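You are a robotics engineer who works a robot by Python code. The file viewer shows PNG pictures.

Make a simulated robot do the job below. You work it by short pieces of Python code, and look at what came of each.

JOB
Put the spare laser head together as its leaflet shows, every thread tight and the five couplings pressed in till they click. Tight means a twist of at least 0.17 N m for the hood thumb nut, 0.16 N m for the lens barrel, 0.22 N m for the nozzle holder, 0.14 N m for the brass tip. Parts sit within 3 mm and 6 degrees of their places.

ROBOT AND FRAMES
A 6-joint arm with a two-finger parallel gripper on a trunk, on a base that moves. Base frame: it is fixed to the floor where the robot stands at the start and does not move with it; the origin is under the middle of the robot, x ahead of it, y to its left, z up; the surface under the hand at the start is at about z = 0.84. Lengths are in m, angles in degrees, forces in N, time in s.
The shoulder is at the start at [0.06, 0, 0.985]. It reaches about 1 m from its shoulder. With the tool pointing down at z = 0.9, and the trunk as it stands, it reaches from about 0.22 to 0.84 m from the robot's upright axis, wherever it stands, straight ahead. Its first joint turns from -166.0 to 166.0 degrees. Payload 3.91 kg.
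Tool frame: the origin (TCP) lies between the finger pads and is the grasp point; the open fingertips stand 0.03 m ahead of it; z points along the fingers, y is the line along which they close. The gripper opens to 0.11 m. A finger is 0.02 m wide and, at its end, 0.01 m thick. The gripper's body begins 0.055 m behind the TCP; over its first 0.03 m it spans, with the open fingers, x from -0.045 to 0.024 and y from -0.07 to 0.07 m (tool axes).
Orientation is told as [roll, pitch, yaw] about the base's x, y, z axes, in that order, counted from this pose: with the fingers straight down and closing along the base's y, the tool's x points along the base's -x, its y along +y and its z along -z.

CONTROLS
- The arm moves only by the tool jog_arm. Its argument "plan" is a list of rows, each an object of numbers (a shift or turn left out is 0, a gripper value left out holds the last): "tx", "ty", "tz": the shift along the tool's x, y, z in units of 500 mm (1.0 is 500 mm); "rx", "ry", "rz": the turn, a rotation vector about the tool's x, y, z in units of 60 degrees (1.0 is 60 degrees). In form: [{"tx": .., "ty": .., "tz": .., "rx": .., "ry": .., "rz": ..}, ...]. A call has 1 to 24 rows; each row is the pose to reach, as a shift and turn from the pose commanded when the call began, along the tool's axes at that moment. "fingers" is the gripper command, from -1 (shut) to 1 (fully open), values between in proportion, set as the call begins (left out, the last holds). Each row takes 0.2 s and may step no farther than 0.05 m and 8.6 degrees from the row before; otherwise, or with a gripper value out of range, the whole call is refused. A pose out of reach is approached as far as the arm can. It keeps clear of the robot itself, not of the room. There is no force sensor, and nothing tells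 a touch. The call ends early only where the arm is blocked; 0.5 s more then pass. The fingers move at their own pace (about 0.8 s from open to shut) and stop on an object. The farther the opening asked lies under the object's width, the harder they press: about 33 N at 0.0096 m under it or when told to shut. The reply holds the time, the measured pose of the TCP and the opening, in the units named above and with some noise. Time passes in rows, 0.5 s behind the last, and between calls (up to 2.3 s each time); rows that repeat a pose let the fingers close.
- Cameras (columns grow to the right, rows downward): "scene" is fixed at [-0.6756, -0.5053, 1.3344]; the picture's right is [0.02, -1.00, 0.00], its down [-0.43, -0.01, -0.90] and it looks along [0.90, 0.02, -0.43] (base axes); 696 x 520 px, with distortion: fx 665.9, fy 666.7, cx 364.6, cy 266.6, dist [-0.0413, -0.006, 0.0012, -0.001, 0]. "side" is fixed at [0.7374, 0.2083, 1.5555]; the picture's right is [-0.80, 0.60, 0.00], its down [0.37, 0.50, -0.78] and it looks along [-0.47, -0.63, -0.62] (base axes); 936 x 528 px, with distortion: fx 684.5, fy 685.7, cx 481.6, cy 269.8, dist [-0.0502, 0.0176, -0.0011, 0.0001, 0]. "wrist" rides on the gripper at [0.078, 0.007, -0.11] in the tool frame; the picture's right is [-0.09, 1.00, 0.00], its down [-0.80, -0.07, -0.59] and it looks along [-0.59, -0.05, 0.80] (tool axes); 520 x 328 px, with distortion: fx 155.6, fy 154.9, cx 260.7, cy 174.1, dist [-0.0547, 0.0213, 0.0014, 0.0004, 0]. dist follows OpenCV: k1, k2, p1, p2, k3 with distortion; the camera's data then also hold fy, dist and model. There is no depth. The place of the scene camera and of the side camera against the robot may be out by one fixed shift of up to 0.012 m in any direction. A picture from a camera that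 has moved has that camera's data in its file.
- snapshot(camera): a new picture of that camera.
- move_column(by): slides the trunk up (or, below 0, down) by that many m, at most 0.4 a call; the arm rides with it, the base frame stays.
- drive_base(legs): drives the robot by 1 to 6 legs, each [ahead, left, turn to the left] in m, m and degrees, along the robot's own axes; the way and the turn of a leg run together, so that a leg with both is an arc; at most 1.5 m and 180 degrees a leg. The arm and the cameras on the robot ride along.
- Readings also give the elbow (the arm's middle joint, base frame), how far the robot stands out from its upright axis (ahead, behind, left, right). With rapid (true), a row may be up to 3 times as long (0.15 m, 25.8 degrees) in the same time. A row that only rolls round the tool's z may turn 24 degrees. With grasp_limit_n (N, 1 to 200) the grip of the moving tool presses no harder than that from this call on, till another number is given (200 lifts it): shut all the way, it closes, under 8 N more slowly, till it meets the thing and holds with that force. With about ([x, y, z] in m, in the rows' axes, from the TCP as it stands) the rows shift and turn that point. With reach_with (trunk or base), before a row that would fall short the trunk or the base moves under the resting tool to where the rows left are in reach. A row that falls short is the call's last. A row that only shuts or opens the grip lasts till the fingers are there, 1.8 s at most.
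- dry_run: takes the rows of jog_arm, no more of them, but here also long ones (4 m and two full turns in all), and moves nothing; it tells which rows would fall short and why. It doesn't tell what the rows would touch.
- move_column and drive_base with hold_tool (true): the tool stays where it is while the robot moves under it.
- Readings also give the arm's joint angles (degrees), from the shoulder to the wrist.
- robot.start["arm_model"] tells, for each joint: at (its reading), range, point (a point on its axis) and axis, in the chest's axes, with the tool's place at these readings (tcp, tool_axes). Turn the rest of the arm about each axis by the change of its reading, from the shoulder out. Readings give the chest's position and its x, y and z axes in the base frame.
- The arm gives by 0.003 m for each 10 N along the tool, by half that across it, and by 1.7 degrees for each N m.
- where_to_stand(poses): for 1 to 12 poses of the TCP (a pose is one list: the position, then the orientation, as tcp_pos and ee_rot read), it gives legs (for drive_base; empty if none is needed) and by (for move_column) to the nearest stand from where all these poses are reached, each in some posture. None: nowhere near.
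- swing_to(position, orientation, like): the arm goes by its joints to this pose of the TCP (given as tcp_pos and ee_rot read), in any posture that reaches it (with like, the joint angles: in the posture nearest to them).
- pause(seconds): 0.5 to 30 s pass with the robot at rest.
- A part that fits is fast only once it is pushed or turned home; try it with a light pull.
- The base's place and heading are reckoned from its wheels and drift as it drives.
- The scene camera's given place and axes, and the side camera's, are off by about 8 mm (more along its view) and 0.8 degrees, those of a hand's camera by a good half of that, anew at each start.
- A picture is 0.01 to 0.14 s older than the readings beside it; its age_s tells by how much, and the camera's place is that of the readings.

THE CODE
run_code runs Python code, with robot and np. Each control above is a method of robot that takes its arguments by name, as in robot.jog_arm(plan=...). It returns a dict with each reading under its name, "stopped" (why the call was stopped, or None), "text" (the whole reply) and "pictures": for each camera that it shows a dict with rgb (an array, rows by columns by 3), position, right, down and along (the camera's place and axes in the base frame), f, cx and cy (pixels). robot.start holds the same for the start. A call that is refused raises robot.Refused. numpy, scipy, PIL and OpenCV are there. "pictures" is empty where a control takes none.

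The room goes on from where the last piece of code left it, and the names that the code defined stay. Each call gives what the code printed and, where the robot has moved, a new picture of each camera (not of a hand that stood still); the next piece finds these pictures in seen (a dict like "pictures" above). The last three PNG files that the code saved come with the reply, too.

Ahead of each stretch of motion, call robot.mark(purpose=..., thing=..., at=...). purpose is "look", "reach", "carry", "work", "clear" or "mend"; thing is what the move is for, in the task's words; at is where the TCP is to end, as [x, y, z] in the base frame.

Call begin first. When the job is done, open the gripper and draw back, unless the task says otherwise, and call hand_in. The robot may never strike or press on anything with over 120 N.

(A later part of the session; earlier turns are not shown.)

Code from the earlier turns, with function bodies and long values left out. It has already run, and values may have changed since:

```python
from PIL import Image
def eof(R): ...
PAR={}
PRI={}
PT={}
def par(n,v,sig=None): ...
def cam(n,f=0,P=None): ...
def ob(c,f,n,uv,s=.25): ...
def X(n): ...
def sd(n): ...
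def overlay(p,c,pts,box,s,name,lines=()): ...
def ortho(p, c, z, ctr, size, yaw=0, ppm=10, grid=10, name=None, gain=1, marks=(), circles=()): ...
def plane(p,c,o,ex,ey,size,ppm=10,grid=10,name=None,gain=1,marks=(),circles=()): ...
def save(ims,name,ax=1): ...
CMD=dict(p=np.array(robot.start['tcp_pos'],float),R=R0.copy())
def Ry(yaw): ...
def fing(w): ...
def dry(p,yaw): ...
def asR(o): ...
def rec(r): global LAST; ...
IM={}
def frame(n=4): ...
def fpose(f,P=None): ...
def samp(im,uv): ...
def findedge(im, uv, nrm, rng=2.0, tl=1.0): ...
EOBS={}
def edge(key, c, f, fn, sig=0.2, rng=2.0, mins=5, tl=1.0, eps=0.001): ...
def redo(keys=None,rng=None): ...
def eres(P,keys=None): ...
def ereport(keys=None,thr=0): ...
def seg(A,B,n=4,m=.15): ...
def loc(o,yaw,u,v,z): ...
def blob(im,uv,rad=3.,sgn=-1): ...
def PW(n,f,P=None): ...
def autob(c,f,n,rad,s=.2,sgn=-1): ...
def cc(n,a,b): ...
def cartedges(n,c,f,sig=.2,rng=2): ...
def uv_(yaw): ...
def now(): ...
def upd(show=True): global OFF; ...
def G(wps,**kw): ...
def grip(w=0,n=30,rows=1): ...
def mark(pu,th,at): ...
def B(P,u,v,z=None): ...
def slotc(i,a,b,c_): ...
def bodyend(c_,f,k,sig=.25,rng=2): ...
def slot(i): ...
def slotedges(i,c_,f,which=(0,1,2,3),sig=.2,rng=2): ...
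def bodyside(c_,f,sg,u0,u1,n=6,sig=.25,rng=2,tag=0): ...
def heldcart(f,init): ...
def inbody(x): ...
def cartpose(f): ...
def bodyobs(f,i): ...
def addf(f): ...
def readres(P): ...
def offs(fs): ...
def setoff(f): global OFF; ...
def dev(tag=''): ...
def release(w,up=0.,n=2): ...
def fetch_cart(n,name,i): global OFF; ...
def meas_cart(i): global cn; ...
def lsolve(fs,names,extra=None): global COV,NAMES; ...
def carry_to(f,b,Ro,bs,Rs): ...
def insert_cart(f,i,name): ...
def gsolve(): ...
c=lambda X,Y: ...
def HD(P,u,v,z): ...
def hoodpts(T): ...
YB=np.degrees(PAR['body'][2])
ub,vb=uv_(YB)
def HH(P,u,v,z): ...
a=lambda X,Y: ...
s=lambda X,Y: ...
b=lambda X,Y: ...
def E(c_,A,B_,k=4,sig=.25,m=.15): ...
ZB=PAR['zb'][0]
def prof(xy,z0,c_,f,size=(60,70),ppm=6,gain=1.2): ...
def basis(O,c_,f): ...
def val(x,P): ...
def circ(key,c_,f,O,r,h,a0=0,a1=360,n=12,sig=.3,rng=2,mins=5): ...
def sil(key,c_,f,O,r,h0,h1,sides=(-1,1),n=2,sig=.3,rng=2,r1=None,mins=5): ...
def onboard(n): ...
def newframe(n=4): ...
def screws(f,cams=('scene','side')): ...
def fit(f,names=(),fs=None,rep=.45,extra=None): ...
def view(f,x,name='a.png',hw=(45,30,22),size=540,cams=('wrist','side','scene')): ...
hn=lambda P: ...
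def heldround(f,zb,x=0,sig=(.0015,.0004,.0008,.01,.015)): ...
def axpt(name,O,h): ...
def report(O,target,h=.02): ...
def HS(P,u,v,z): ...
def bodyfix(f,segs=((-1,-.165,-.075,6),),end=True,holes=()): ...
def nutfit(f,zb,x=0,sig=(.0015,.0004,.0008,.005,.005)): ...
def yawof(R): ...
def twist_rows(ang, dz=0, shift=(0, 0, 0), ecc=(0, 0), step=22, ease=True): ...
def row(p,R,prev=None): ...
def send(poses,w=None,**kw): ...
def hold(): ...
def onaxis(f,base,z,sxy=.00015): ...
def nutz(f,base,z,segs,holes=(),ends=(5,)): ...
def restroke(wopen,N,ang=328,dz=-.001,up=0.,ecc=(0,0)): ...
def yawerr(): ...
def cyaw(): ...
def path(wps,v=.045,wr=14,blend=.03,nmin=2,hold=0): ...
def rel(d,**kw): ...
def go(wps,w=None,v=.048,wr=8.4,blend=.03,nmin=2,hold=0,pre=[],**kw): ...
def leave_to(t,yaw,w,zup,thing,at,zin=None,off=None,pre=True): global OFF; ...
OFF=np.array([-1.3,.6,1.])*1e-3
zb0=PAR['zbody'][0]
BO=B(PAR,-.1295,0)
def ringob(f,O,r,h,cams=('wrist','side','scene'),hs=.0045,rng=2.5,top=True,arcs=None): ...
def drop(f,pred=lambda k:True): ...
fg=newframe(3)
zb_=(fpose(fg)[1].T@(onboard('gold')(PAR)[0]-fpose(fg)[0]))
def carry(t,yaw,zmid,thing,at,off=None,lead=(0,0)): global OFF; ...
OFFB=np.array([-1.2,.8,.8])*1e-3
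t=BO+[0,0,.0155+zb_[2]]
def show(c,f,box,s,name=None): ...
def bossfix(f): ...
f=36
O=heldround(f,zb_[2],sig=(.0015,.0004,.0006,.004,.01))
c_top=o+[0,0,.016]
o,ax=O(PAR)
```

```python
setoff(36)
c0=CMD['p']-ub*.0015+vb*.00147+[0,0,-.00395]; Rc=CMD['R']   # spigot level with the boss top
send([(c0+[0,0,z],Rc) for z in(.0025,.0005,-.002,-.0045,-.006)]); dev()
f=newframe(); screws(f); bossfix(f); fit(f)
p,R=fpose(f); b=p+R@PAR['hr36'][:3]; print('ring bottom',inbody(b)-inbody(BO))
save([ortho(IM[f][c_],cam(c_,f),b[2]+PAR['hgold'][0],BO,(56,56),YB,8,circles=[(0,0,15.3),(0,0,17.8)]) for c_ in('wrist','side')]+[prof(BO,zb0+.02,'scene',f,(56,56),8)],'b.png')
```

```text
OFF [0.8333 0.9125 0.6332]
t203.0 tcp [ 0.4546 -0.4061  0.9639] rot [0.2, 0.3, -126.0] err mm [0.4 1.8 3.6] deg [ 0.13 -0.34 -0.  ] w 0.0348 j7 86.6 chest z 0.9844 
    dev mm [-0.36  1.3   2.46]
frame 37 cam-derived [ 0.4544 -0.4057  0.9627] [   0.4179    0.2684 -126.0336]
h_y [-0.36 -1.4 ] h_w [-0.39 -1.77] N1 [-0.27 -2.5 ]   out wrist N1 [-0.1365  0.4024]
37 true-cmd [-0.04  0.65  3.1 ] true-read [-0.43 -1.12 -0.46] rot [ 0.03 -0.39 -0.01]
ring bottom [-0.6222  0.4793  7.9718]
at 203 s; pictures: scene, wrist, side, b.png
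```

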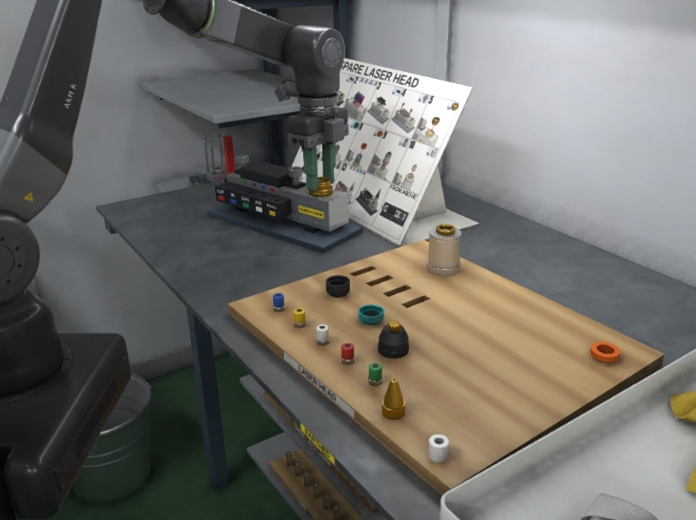

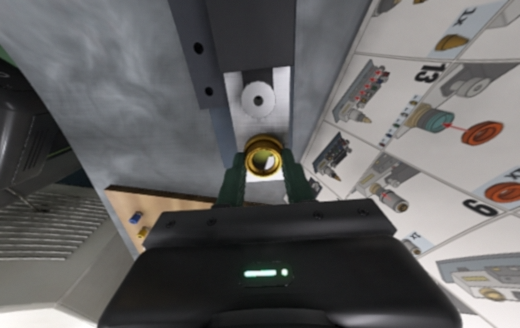

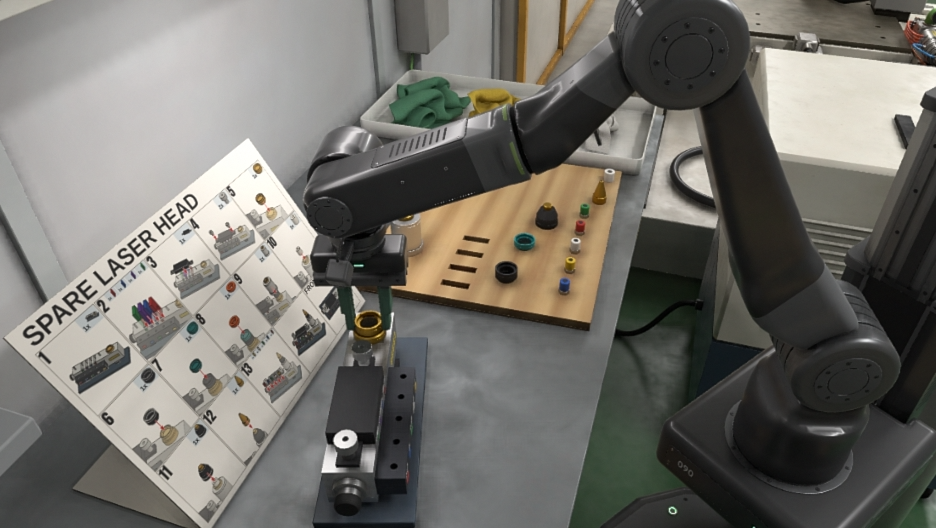

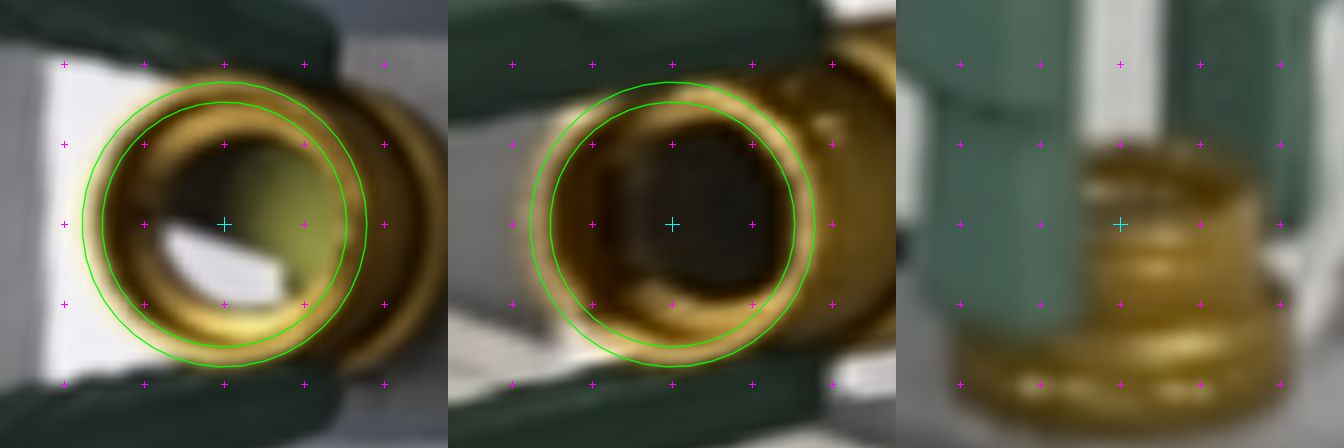

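```python
OFFP=np.array([0,.8,.6])*1e-3
t=np.r_[X('black')[:2],ZB+.018+.038]
leave_to(t,-126,.052,1.0,'black spacer ring',t-[0,0,.019],zin=.975)
f=newframe(); screws(f)
def ringboard(f,n,h,r=.0178,hs=.004,side=(-1,1),scene=(1,),marks=()):
    k='h'+n; par(k,[h],.001); O=onboard(n); x0=PAR[n][:2].copy()
    circ('far','wrist',f,O,r,lambda P:P[k][0]-.0004,105,255,9,.25,2.5); circ('near','wrist',f,O,r,hs+.0004,-60,60,7,.35,2.5)
    if side: sil('wall','side',f,O,r,hs+.002,h-.002,side,sig=.3)
    if scene: sil('wall','scene',f,O,r,hs+.002,h-.002,scene,sig=.3)
    for m,rad in marks: print(m,autob('wrist',f,m,rad,.3),end=' ')
    fit(f,[k,n],extra=lambda P:np.r_[(P[n][:2]-x0)/.0005,(P[n][2]-P['zb'][0]-P[k][0])/.001]); print(PAR[k],PAR[n]); view(f,X(n),hw=(40,30,30))
ringboard(f,'black',.018,marks=[('cblue',5)])
save([view(f,BO+[0,0,.02],None,hw=(25,25,18),size=500,cams=('side','scene'))],'b.png')
```

```text
t206.6 tcp [ 0.1892 -0.4499  0.9145] rot [-0.2, -0.2, -125.9] err mm [0.5 1.1 1.5] deg [-0.04  0.28  0.1 ] w 0.0517 j7 60.3 chest z 0.9845 
    dev mm [0.49 0.52 0.25]
frame 38 cam-derived [ 0.1888 -0.45    0.913 ] [  -0.0323   -0.0415 -125.8987]
cblue [-0.76 -0.21] 38 true-cmd [0.69 0.74 1.1 ] true-read [ 0.16 -0.38 -0.39] rot [-0.01  0.16  0.13]
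[0.0192] [ 0.1886 -0.4502  0.8769]
at 207 s; pictures: scene, wrist, side, a.png, b.png
```

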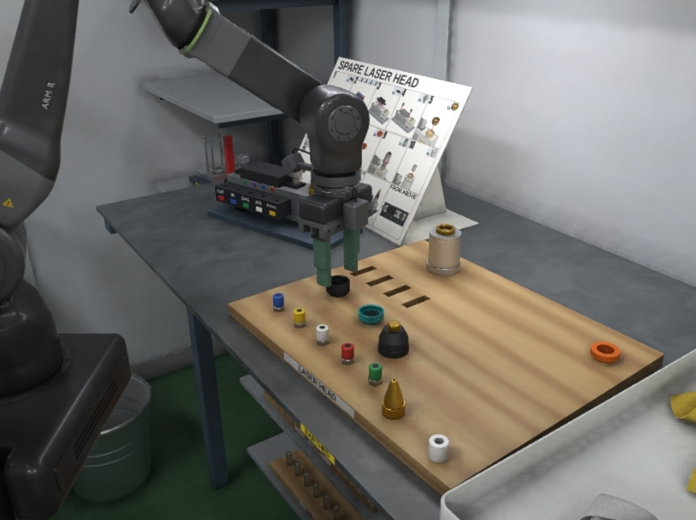

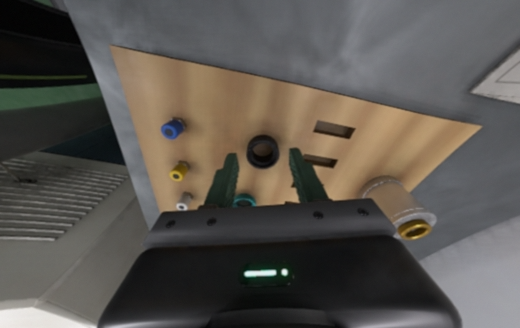

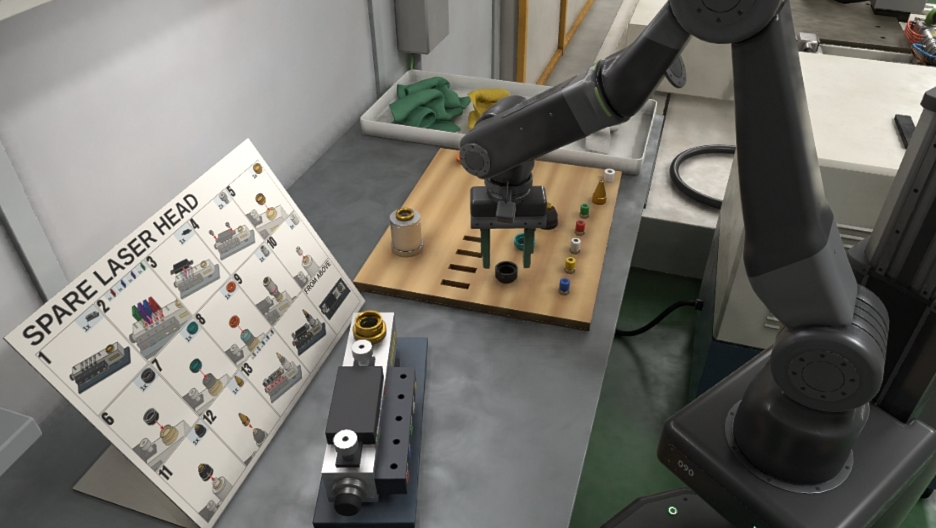

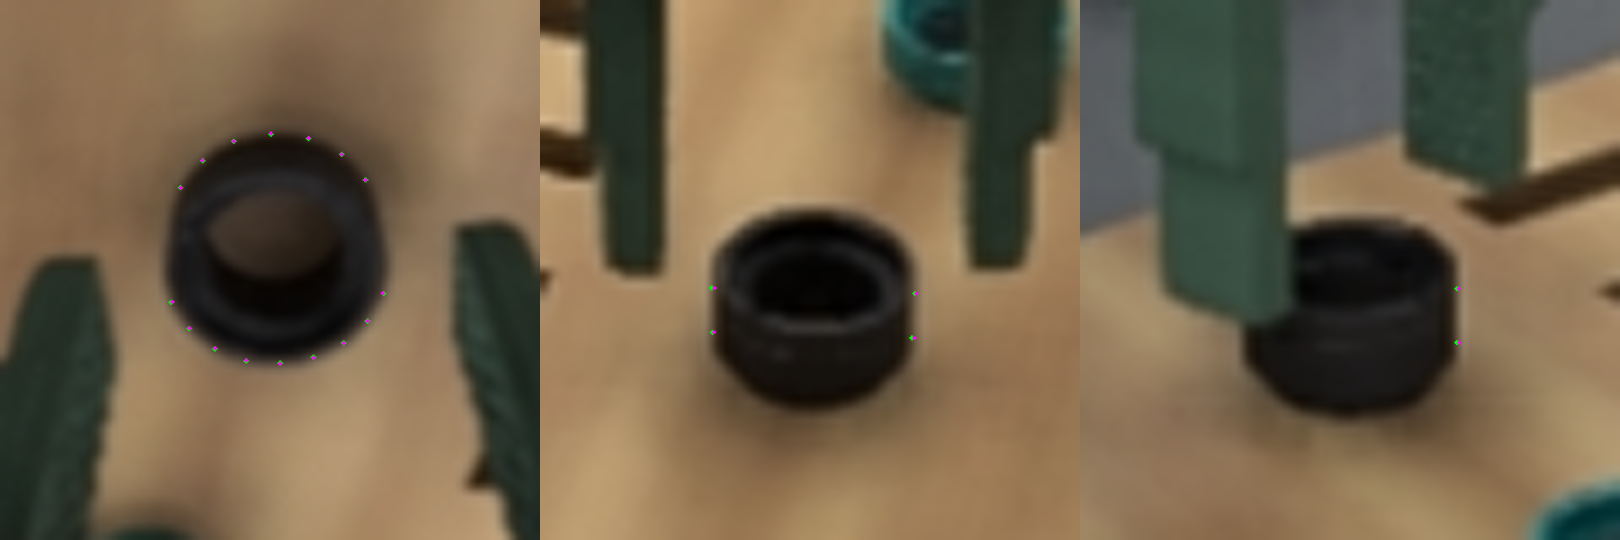

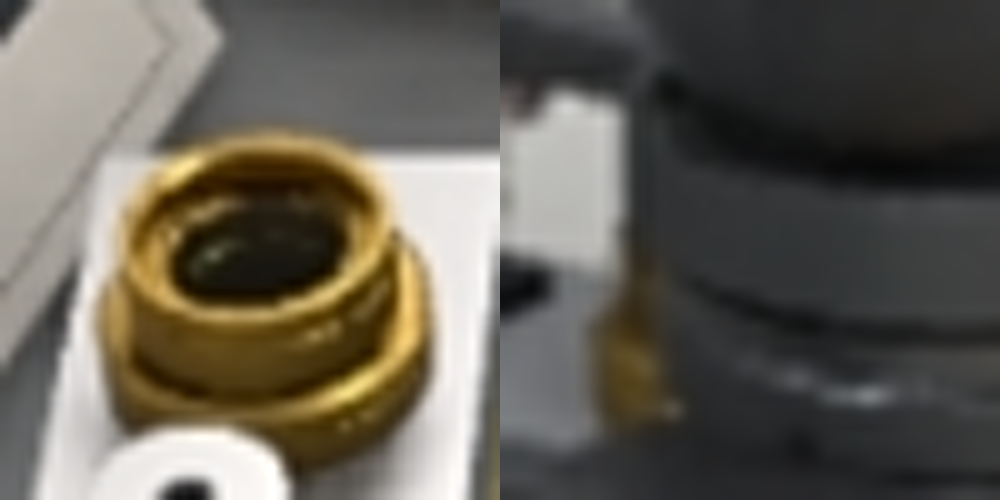

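```python
def pick_round(f,n,ztip,N,yaw=None):
    setoff(f); t=np.r_[X(n)[:2],ZB+.03+ztip]; yaw=cyaw() if yaw is None else yaw
    G([(t,yaw)],v=.01); dev(); grip(0,N); dev()
    fg=newframe(3); screws(fg); fit(fg); zb_=(fpose(fg)[1].T@(onboard(n)(PAR)[0]-fpose(fg)[0])); print('grasp',zb_); return fg,zb_
def ringheld(f,zb,h,r=.0178,hs=.004,near=True):
    bossfix(f); O=heldround(f,zb,sig=(.0015,.0004,.0005,.003,.006))
    circ('far','wrist',f,O,r,h-.0004,140,220,6,.3,2.5); circ('sidefar','side',f,O,r,h-.0004,135,225,5,.3,2.5); sil('wall','scene',f,O,r,hs+.002,h-.002,(1,))
    if near: circ('near','wrist',f,O,r,hs+.0004,-40,40,5,.35,2.5); circ('near','side',f,O,r,hs+.0004,-40,40,4,.4,2)
    fit(f,['hr%d'%f]); print(PAR['hr%d'%f],sd('hr%d'%f)); view(f,O(PAR)[0]+[0,0,.008],hw=(32,28,20)); return O
fg,zb_=pick_round(38,'black',.0075,15)
OFFB=np.array([0,.9,.7])*1e-3
ZS=.0255
t=BO+[0,0,ZS+.004+zb_[2]]
carry(t,-126,1.01,'black spacer ring',t-[0,0,.008],lead=(.02,.005))
f=newframe(); screws(f); O=ringheld(f,zb_[2],.0192); report(O,BO+[0,0,ZS])
```

```text
OFF [0.6875 0.7406 1.1022]
t207.6 tcp [ 0.1894 -0.4503  0.8955] rot [-0.2, -0.2, -125.9] err mm [1.5 0.7 1.5] deg [-0.04  0.28  0.1 ] w 0.0517 j7 60.2 chest z 0.9845 
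    dev mm [-0.14 -0.01 -0.01]
t209.3 tcp [ 0.1895 -0.4499  0.8952] rot [-0.1, -0.4, -126.0] err mm [1.6 1.1 1.2] deg [-0.26  0.32 -0.  ] w 0.0354 j7 60.4 chest z 0.9845 
    dev mm [ 0.75  1.23 -0.92]
frame 39 cam-derived [ 0.1889 -0.4486  0.8929] [   0.0417   -0.1667 -126.0212]
39 true-cmd [1.05 1.11 0.54] true-read [-0.5   0.05 -0.65] rot [-0.16  0.21  0.02]
grasp [-0.0004 -0.      0.0369]
t212.3 tcp [ 0.4545 -0.4066  0.9845] rot [0.1, -0.1, -125.9] err mm [-0.6  1.   0.3] deg [-0.14 -0.02  0.1 ] w 0.0354 j7 86.9 chest z 0.9856 
    dev mm [ 0.13  0.98 -0.39]
frame 40 cam-derived [ 0.4556 -0.4054  0.9843] [   0.1138   -0.0589 -126.0147]
h_y [-0.43 -0.82] h_w [-0.47 -1.17] N1 [-0.24 -1.68]   out wrist N1 [-0.0471  0.5511]
40 true-cmd [-0.31  0.73  0.35] true-read [ 0.26 -0.3   0.04] rot [-0.1   0.04  0.04]
[-0.0002  0.0003  0.0367 -0.0001  0.0009] [0.0003 0.0002 0.0003 0.003  0.0058]
bottom [-0.578  -0.1343  3.9246] tilt deg (u,v) [0.05 0.04]
at 212 s; pictures: scene, wrist, side, a.png
```

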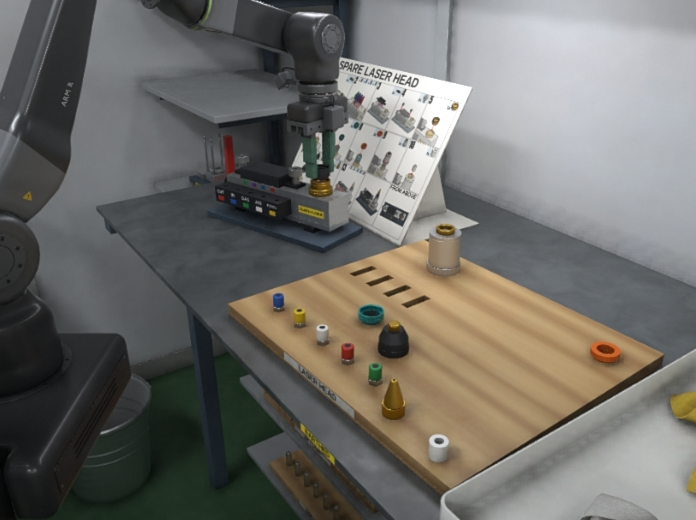

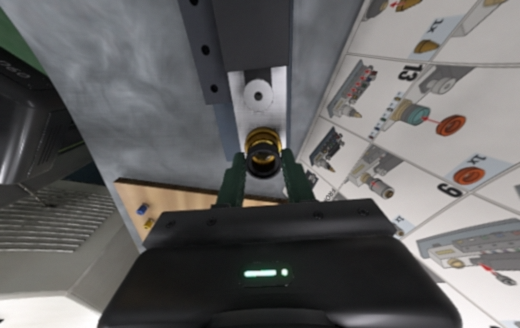

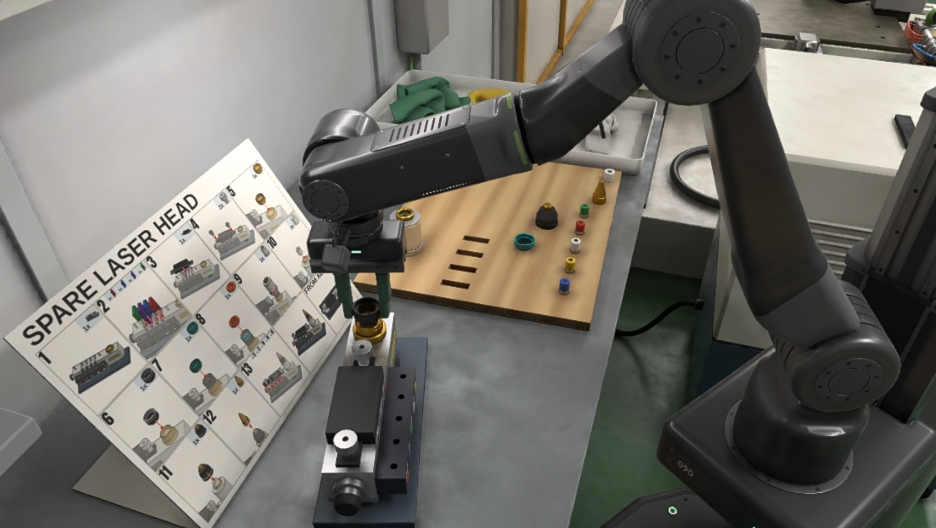

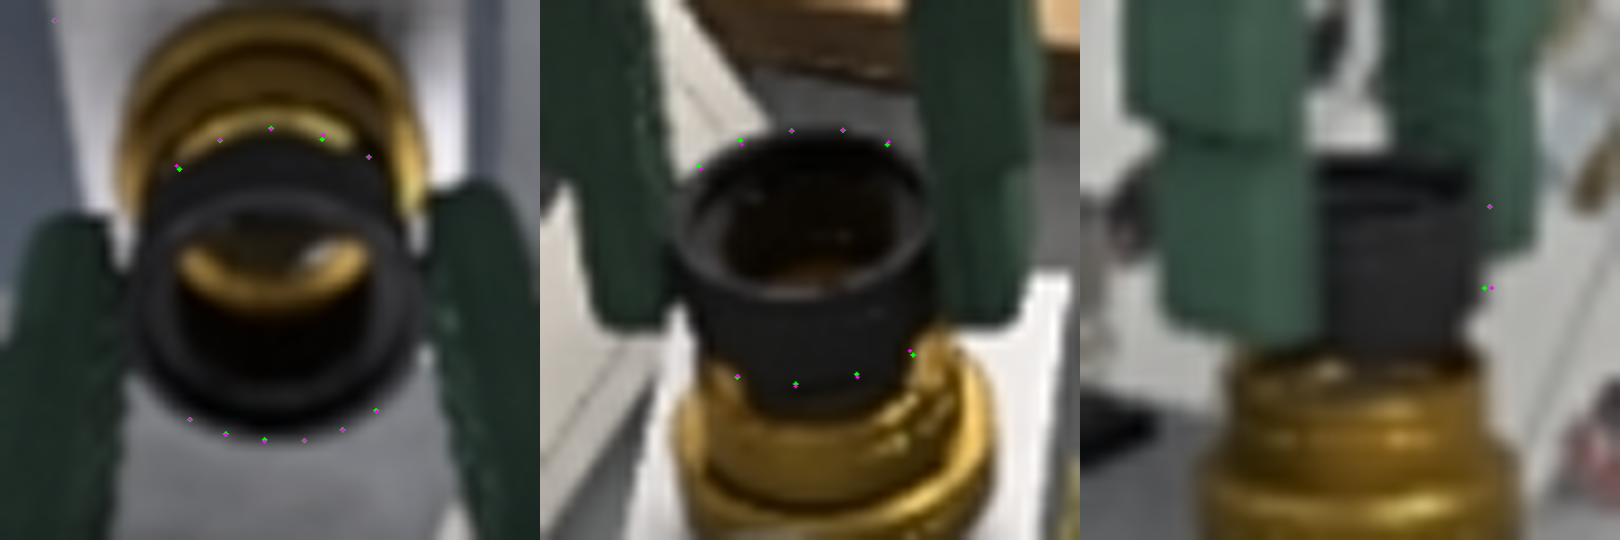

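```python
def seat(f,O,target,depth,press=.002,mid=(.0025,.0005)):
    setoff(f); o,ax=O(PAR); c0=CMD['p']+(target-o); Rc=CMD['R']
    zs=list(mid)+list(-np.linspace(0,depth+press,int(np.ceil((depth+press)/.0025))+1)[1:])
    send([(c0+[0,0,z],Rc) for z in zs]); dev()
def seated(f0):
    f=newframe(); screws(f); bossfix(f); fit(f)
    p,R=fpose(f); b=p+R@PAR['hr%d'%f0][:3]; e=inbody(b)-inbody(BO); print('part bottom',e); return f,e
seat(40,O,BO+[0,0,ZS],.004); f,e=seated(40)
view(f,BO+[0,0,.03],'b.png',hw=(32,28,20))
if e[2]<ZS*1e3-3.2:
    t=np.r_[X('teal')[:2],ZB+.014+.038]
    leave_to(t,-126,.052,1.01,'teal lens cell',t-[0,0,.016],zin=.975)
    f=newframe(); screws(f); ringboard(f,'teal',.014,marks=[('cyellow',5),('cwhite',4)])
```

```text
OFF [-0.3121  0.7305  0.3471]
t213.7 tcp [ 0.4549 -0.4054  0.9753] rot [0.1, -0.1, -125.9] err mm [-0.4  1.7  1. ] deg [-0.14 -0.02  0.1 ] w 0.0354 j7 87.0 chest z 0.9857 
    dev mm [-0.23  1.21  0.68]
frame 41 cam-derived [ 0.4543 -0.4054  0.9751] [   0.1858   -0.0543 -126.0108]
h_y [ 0.11 -0.7 ] h_w [-0.   -0.67] N1 [-0.06 -1.53]   out wrist N1 [0.0046 0.4689]
41 true-cmd [-0.86  1.07  1.67] true-read [-0.45 -0.61  0.65] rot [-0.14 -0.05  0.02]
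part bottom [-0.0403  0.5799 20.8273]
t218.0 tcp [ 0.1068 -0.4996  0.9102] rot [0.1, -0.1, -125.9] err mm [-3.6  0.7  1.2] deg [-0.14 -0.02  0.1 ] w 0.0528 j7 49.0 chest z 0.9858 
    dev mm [-3.95  0.5  -0.18]
frame 42 cam-derived [ 0.1058 -0.499   0.9084] [   0.0627   -0.0736 -125.9893]
cyellow [ 0.25 -2.54] cwhite [ 1.28 -1.07]    ('far', 'wrist', 42) 9 mean 0.03 rms 0.53
   ('near', 'wrist', 42) 6 mean 0.43 rms 0.48
   (('wall', 1), 'scene', 42) 2 mean 0.61 rms 0.63
  out scene bs+2 [-1.0551 -0.1592]
  out scene bs-2 [0.977 0.366]
  out wrist cyellow [0.8822 0.7785]
42 true-cmd [-4.16  0.9   1.26] true-read [-0.54  0.16  0.07] rot [-0.09  0.03  0.06]
[0.0122] [ 0.1102 -0.5     0.8698]
at 218 s; pictures: scene, wrist, side, b.png, a.png
```

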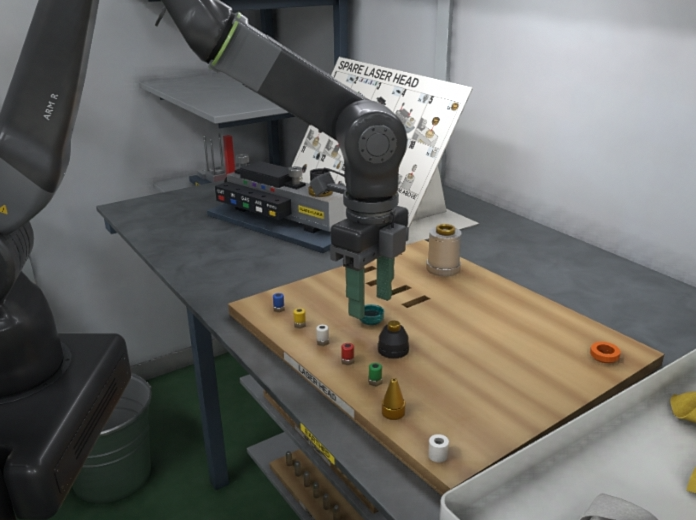

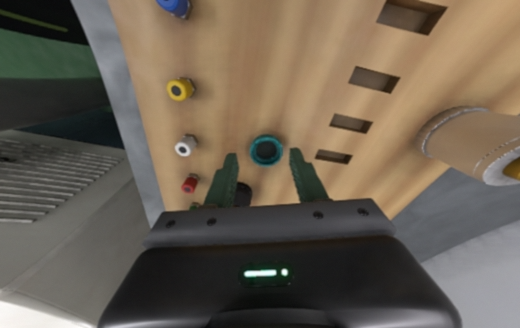

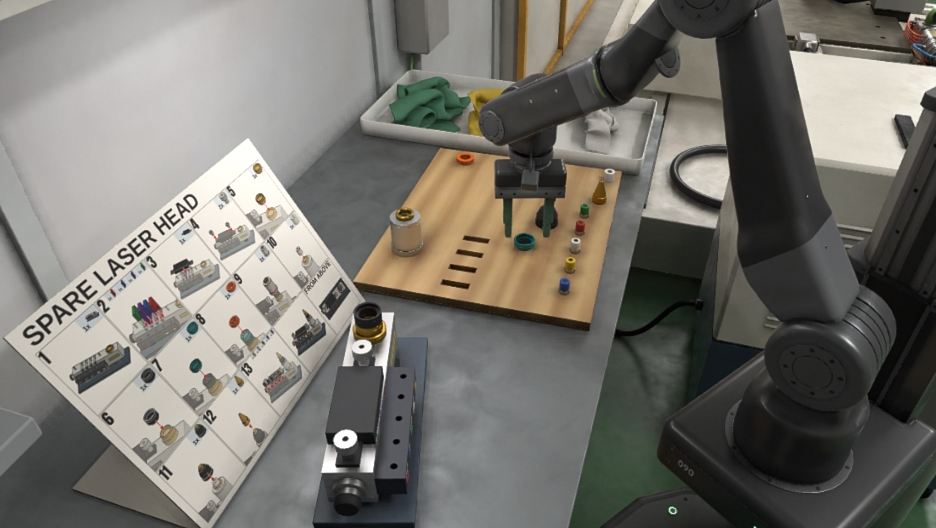

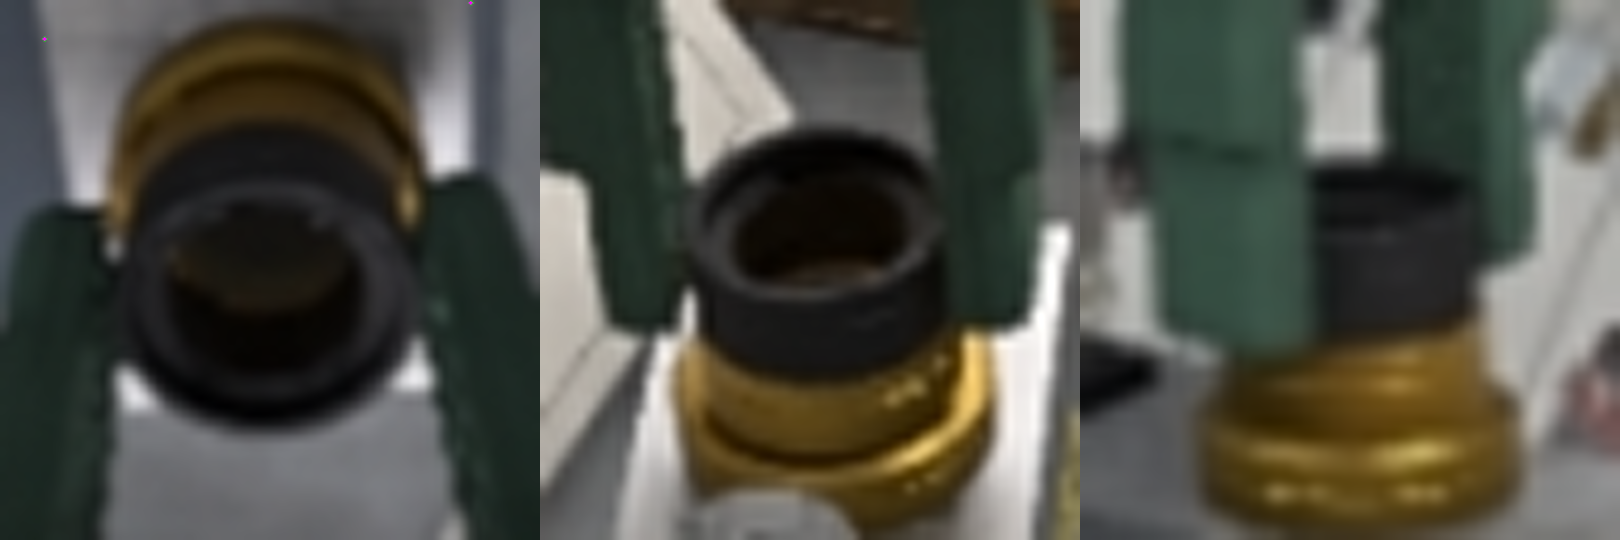

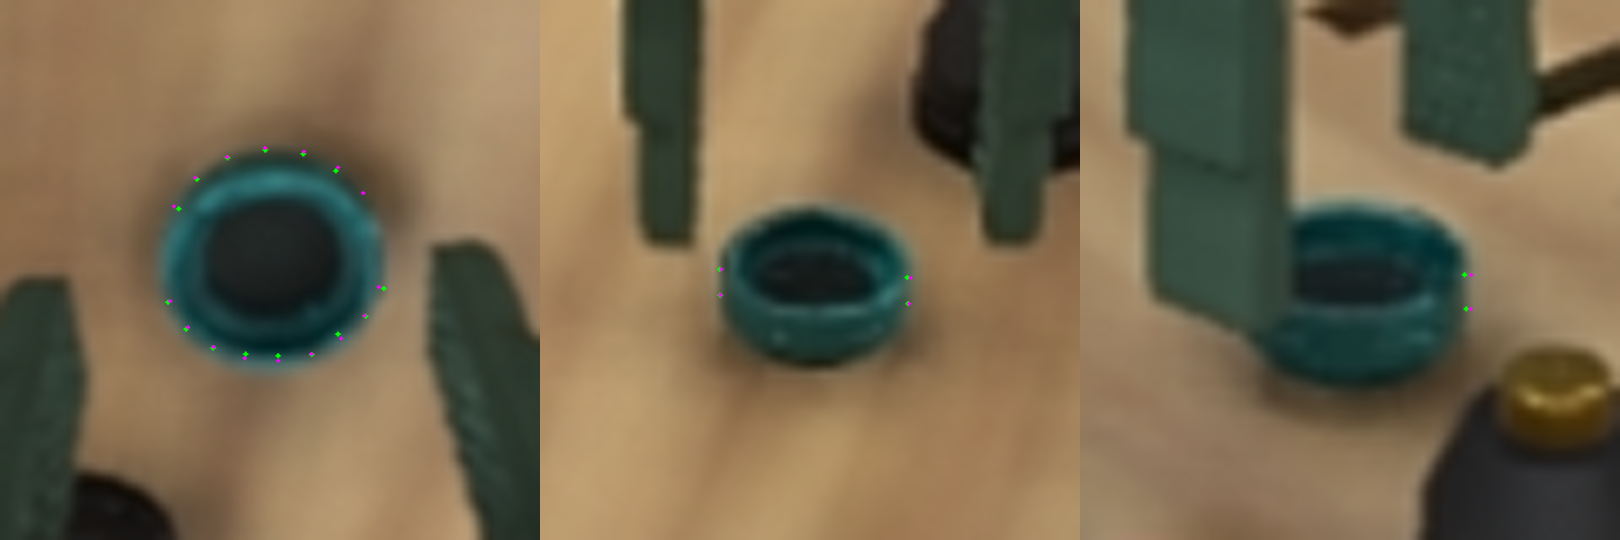

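```python
CH=[None]
def edge(key,c,f,fn,sig=.2,rng=2.,mins=5,tl=1.,eps=1e-3,ch='cur'):
    if isinstance(ch,str): ch=CH[0]
    cm=cam(c,f); uv=cm.proj(fn(PAR,0)); t=cm.proj(fn(PAR,eps))-uv; t/=np.linalg.norm(t,axis=1)[:,None]; n=np.c_[-t[:,1],t[:,0]]
    im=IM[f][c]['rgb']
    if ch is not None: im=np.repeat((im@np.array(ch,float))[...,None],3,2)
    off,st=findedge(im,uv,n,rng,tl)
    ok=(st>mins)&(uv[:,0]>3)&(uv[:,1]>3)&(uv[:,0]<im.shape[1]-4)&(uv[:,1]<im.shape[0]-4)
    EOBS[(key,c,f)]=dict(fn=fn,uv=uv+off[:,None]*n,n=n,wt=ok/sig,args=(sig,rng,mins,tl,eps,ch))
f=frame(); addf(f); PAR['f%d'%f][:3]=fpose(42)[0]-fpose(f)[0]
print(np.abs(IM[f]['wrist']['rgb'].astype(int)-IM[42]['wrist']['rgb']).max())
screws(f,('side',)); PAR['teal'][:]=[.1104,-.4995,.8715]
CH[0]=(1,0,0); ringboard(f,'teal',.0145,marks=[('cyellow',7),('cwhite',5)]); CH[0]=None
```

```text
frame 43 cam-derived [ 0.1058 -0.499   0.9084] [   0.0627   -0.0736 -125.9893]
11
cyellow [0.57 0.83] cwhite [0.41 0.34] 43 true-cmd [-3.82  1.46  1.62] true-read [-0.2   0.71  0.43] rot [-0.07  0.02  0.08]
[0.013] [ 0.1104 -0.4997  0.8706]
at 218 s; pictures: a.png
```

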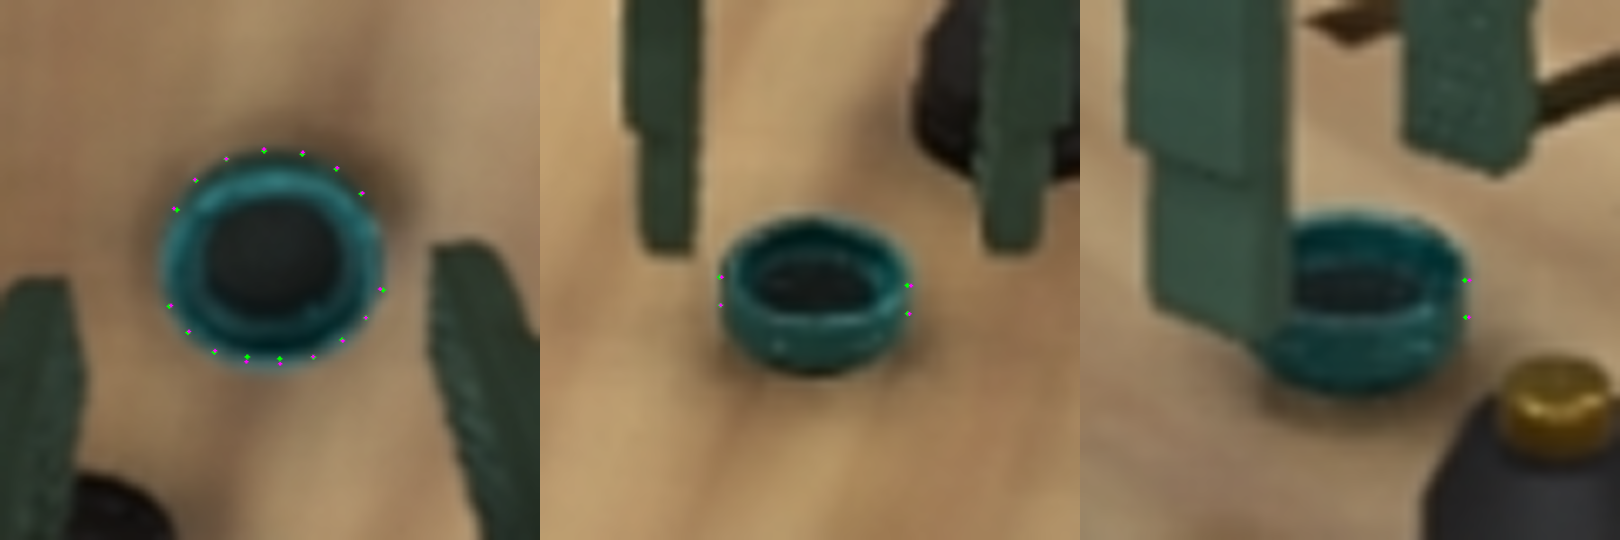

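```python
def pick_round(f,n,ztip,N,yaw=None):
    setoff(f); t=np.r_[X(n)[:2],ZB+.03+ztip]; yaw=cyaw() if yaw is None else yaw
    dz=(CMD['p']+OFF-t)[2]
    G([(t+[0,0,dz*.55],yaw),(t,yaw)],v=.008); d=dev()
    grip(0,N); dev()
    fg=newframe(3); screws(fg); fit(fg); zb_=(fpose(fg)[1].T@(onboard(n)(PAR)[0]-fpose(fg)[0])); print('grasp',zb_); return fg,zb_
fg,zb_=pick_round(f,'teal',.0065,15)
ZS=.040
t=BO+[0,0,ZS+.004+zb_[2]]
carry(t,-126,1.02,'teal lens cell',t-[0,0,.008],lead=(.02,.005))
f=newframe(); screws(f); CH[0]=(1,-.7,0); O=ringheld(f,zb_[2],.0145); CH[0]=None; report(O,BO+[0,0,ZS])
o,ax=O(PAR)
save([ortho(IM[f][c_],cam(c_,f),o[2]+.0145,o,(56,56),YB,8,circles=[(0,0,15.3),(0,0,17.8)]) for c_ in('wrist','side')]+[prof(BO,zb0+.04,'scene',f,(56,56),8)],'b.png')
```

```text
OFF [-3.8216  1.4583  1.6226]
t219.3 tcp [ 0.1137 -0.5009  0.8933] rot [0.1, -0.1, -125.9] err mm [-0.5  0.3  0.8] deg [-0.14 -0.02  0.1 ] w 0.0528 j7 49.6 chest z 0.9858 
    dev mm [ 2.43 -0.62 -1.7 ]
t221.2 tcp [ 0.1137 -0.5024  0.8939] rot [-0.2, 0.1, -126.0] err mm [-0.5 -1.2  1.4] deg [0.2 0.1 0. ] w 0.0354 j7 49.6 chest z 0.9858 
    dev mm [ 3.14 -1.17 -1.43]
frame 44 cam-derived [ 0.113  -0.4999  0.8912] [  -0.078     0.3061 -126.0138]
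  out scene bs-2 [ 0.6298 -0.1582]
44 true-cmd [-0.57  0.21  0.68] true-read [-0.06  1.41 -0.74] rot [0.28 0.02 0.01]
grasp [-0.001  -0.0033  0.0356]
t224.7 tcp [ 0.4556 -0.4076  0.9995] rot [-0.1, 0.0, -126.0] err mm [0.5 0.  2.2] deg [0.06 0.08 0.  ] w 0.0354 j7 86.7 chest z 0.9842 
    dev mm [ 0.01 -0.35  0.74]
frame 45 cam-derived [ 0.4542 -0.4071  0.9978] [  -0.0164    0.1084 -126.0485]
h_y [-0.69 -0.44] h_w [-1.05 -0.78] N1 [-0.78 -1.31]    ('near', 'wrist', 45) 4 mean -0.38 rms 0.77
   ('near', 'side', 45) 4 mean 0.18 rms 0.99
  out wrist N1 [-0.0595  0.4179]
45 true-cmd [ 0.04 -0.33  1.19] true-read [-0.48 -0.36 -0.99] rot [ 0.08  0.03 -0.03]
[ 0.0007 -0.      0.0349 -0.0002 -0.0003] [0.0003 0.0002 0.0003 0.003  0.0057]
bottom [-0.2208 -0.7055  5.1547] tilt deg (u,v) [-0.03 -0.06]
at 225 s; pictures: scene, wrist, side, a.png, b.png
```

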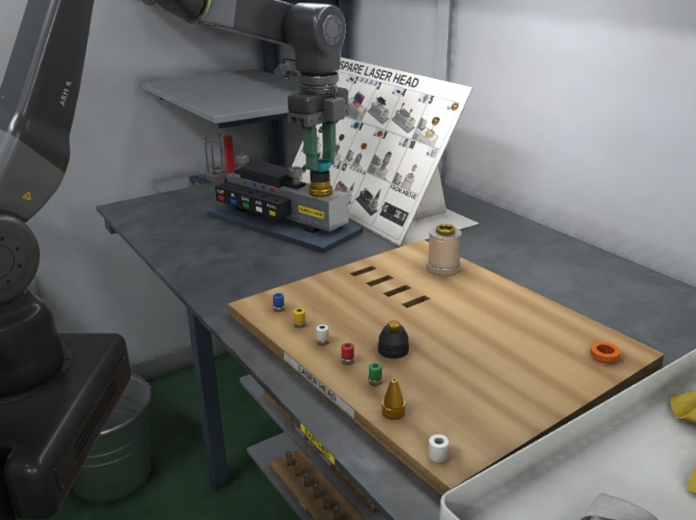

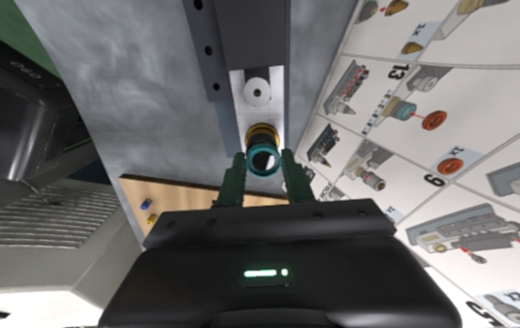

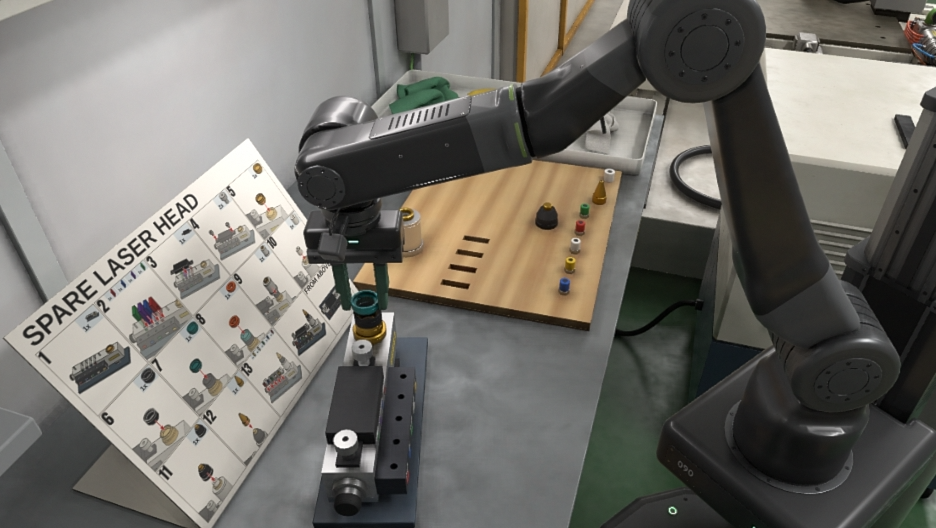

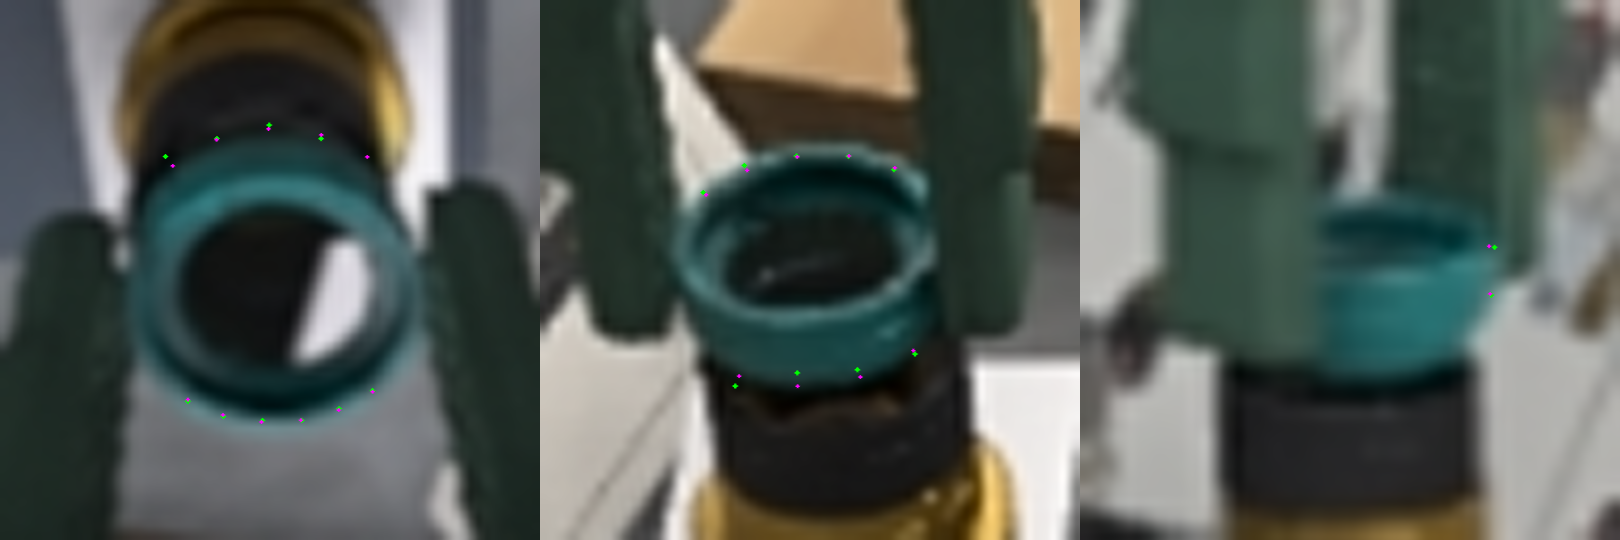

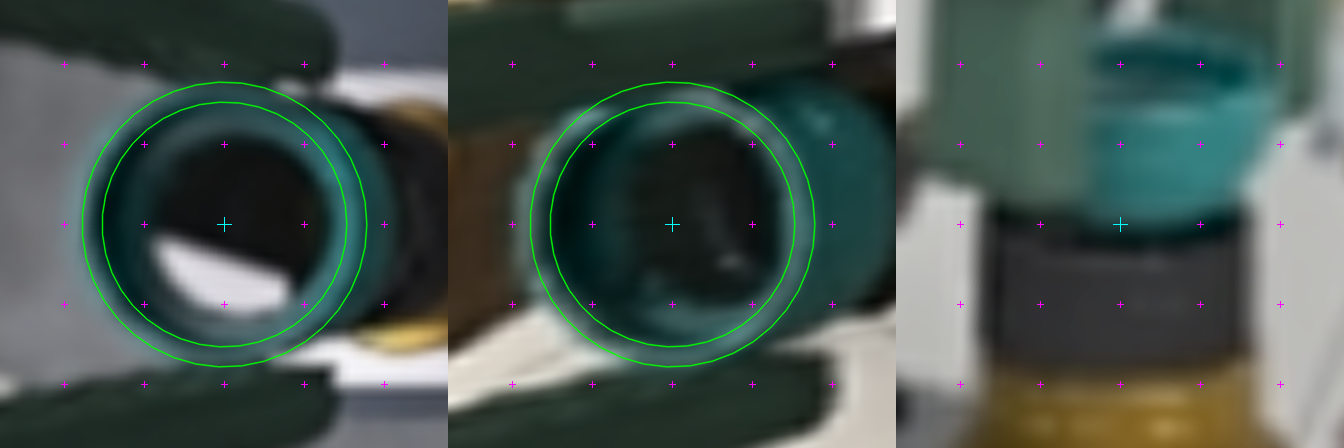

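```python
PAR['hr45'][0]-=.0011
MEANB=np.array([-.6,.9,.8])*1e-3
def seat(f,O,target,depth,press=.002,mid=(.0025,.0005),k=.4):
    global OFF
    setoff(f); o,ax=O(PAR); d=k*(MEANB-OFF)*[1,1,0]; OFF=OFF+d; c0=CMD['p']+(target-o)-d; Rc=CMD['R']
    zs=list(mid)+list(-np.linspace(0,depth+press,int(np.ceil((depth+press)/.0025))+1)[1:])
    send([(c0+[0,0,z],Rc) for z in zs]); dev()
report(O,BO+[0,0,ZS])
seat(45,O,BO+[0,0,ZS],.004); f,e=seated(45)
view(f,BO+[0,0,.045],'b.png',hw=(32,28,20))
print(dry(np.r_[X('orange')[:2],.894],-126)); print(dry(np.r_[X('orange')[:2],.93],-126)); print(dry(np.r_[X('orange')[:2],.97],-126))
```

```text
bottom [-1.3208 -0.707   5.1537] tilt deg (u,v) [-0.03 -0.06]
OFF [ 0.045  -0.3331  1.1946]
t225.9 tcp [ 0.4545 -0.4069  0.9912] rot [0.0, 0.1, -126.1] err mm [-1.  -0.3  5. ] deg [ 0.08 -0.06 -0.1 ] w 0.0354 j7 86.7 chest z 0.9849 
    dev mm [-0.67  0.58  3.11]
frame 46 cam-derived [ 0.4545 -0.4054  0.9895] [   0.097     0.152  -125.8453]
h_y [-0.12 -0.31] h_w [-0.38 -0.41] N1 [-0.28 -1.27] 46 true-cmd [-0.95  0.08  4.3 ] true-read [ 0.09  0.34 -0.74] rot [ 0.07 -0.09  0.05]
part bottom [-0.4654  0.4839 37.1015]
would fall short: row 1 (row 1: joint 3 at its end (1 is at the shoulder); short by 0.018 m and 0.0 degrees; no clear posture reaches the last pose from here; it does with the base -0.071 m ahead and -0.071 to the left; it does with the tool turned by [-30.0, -5.0, 0.0] degrees about the base axes; with reach_with the robot looks for a place from which the rows are in reach)
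would fall short: row 1 (row 1: joint 3 at its end (1 is at the shoulder); short by 0.026 m and 0.0 degrees; no clear posture reaches the last pose from here; it does with the base 0.0 m ahead and -0.1 to the left; it does with the tool turned by [-30.0, -5.0, 0.0] degrees about the base axes; with reach_with the robot looks for a place from which the rows are in reach)
would fall short: row 1 (row 1: joint 3 at its end (1 is at the shoulder); short by 0.038 m and 0.0 degrees; no clear posture reaches the last pose from here; it does with the base 0.0 m ahead and -0.1 to the left; it does with the tool turned by [-30.0, -5.0, 0.0] degrees about the base axes; with reach_with the robot looks for a place from which the rows are in reach)
at 226 s; pictures: scene, wrist, side, b.png
```

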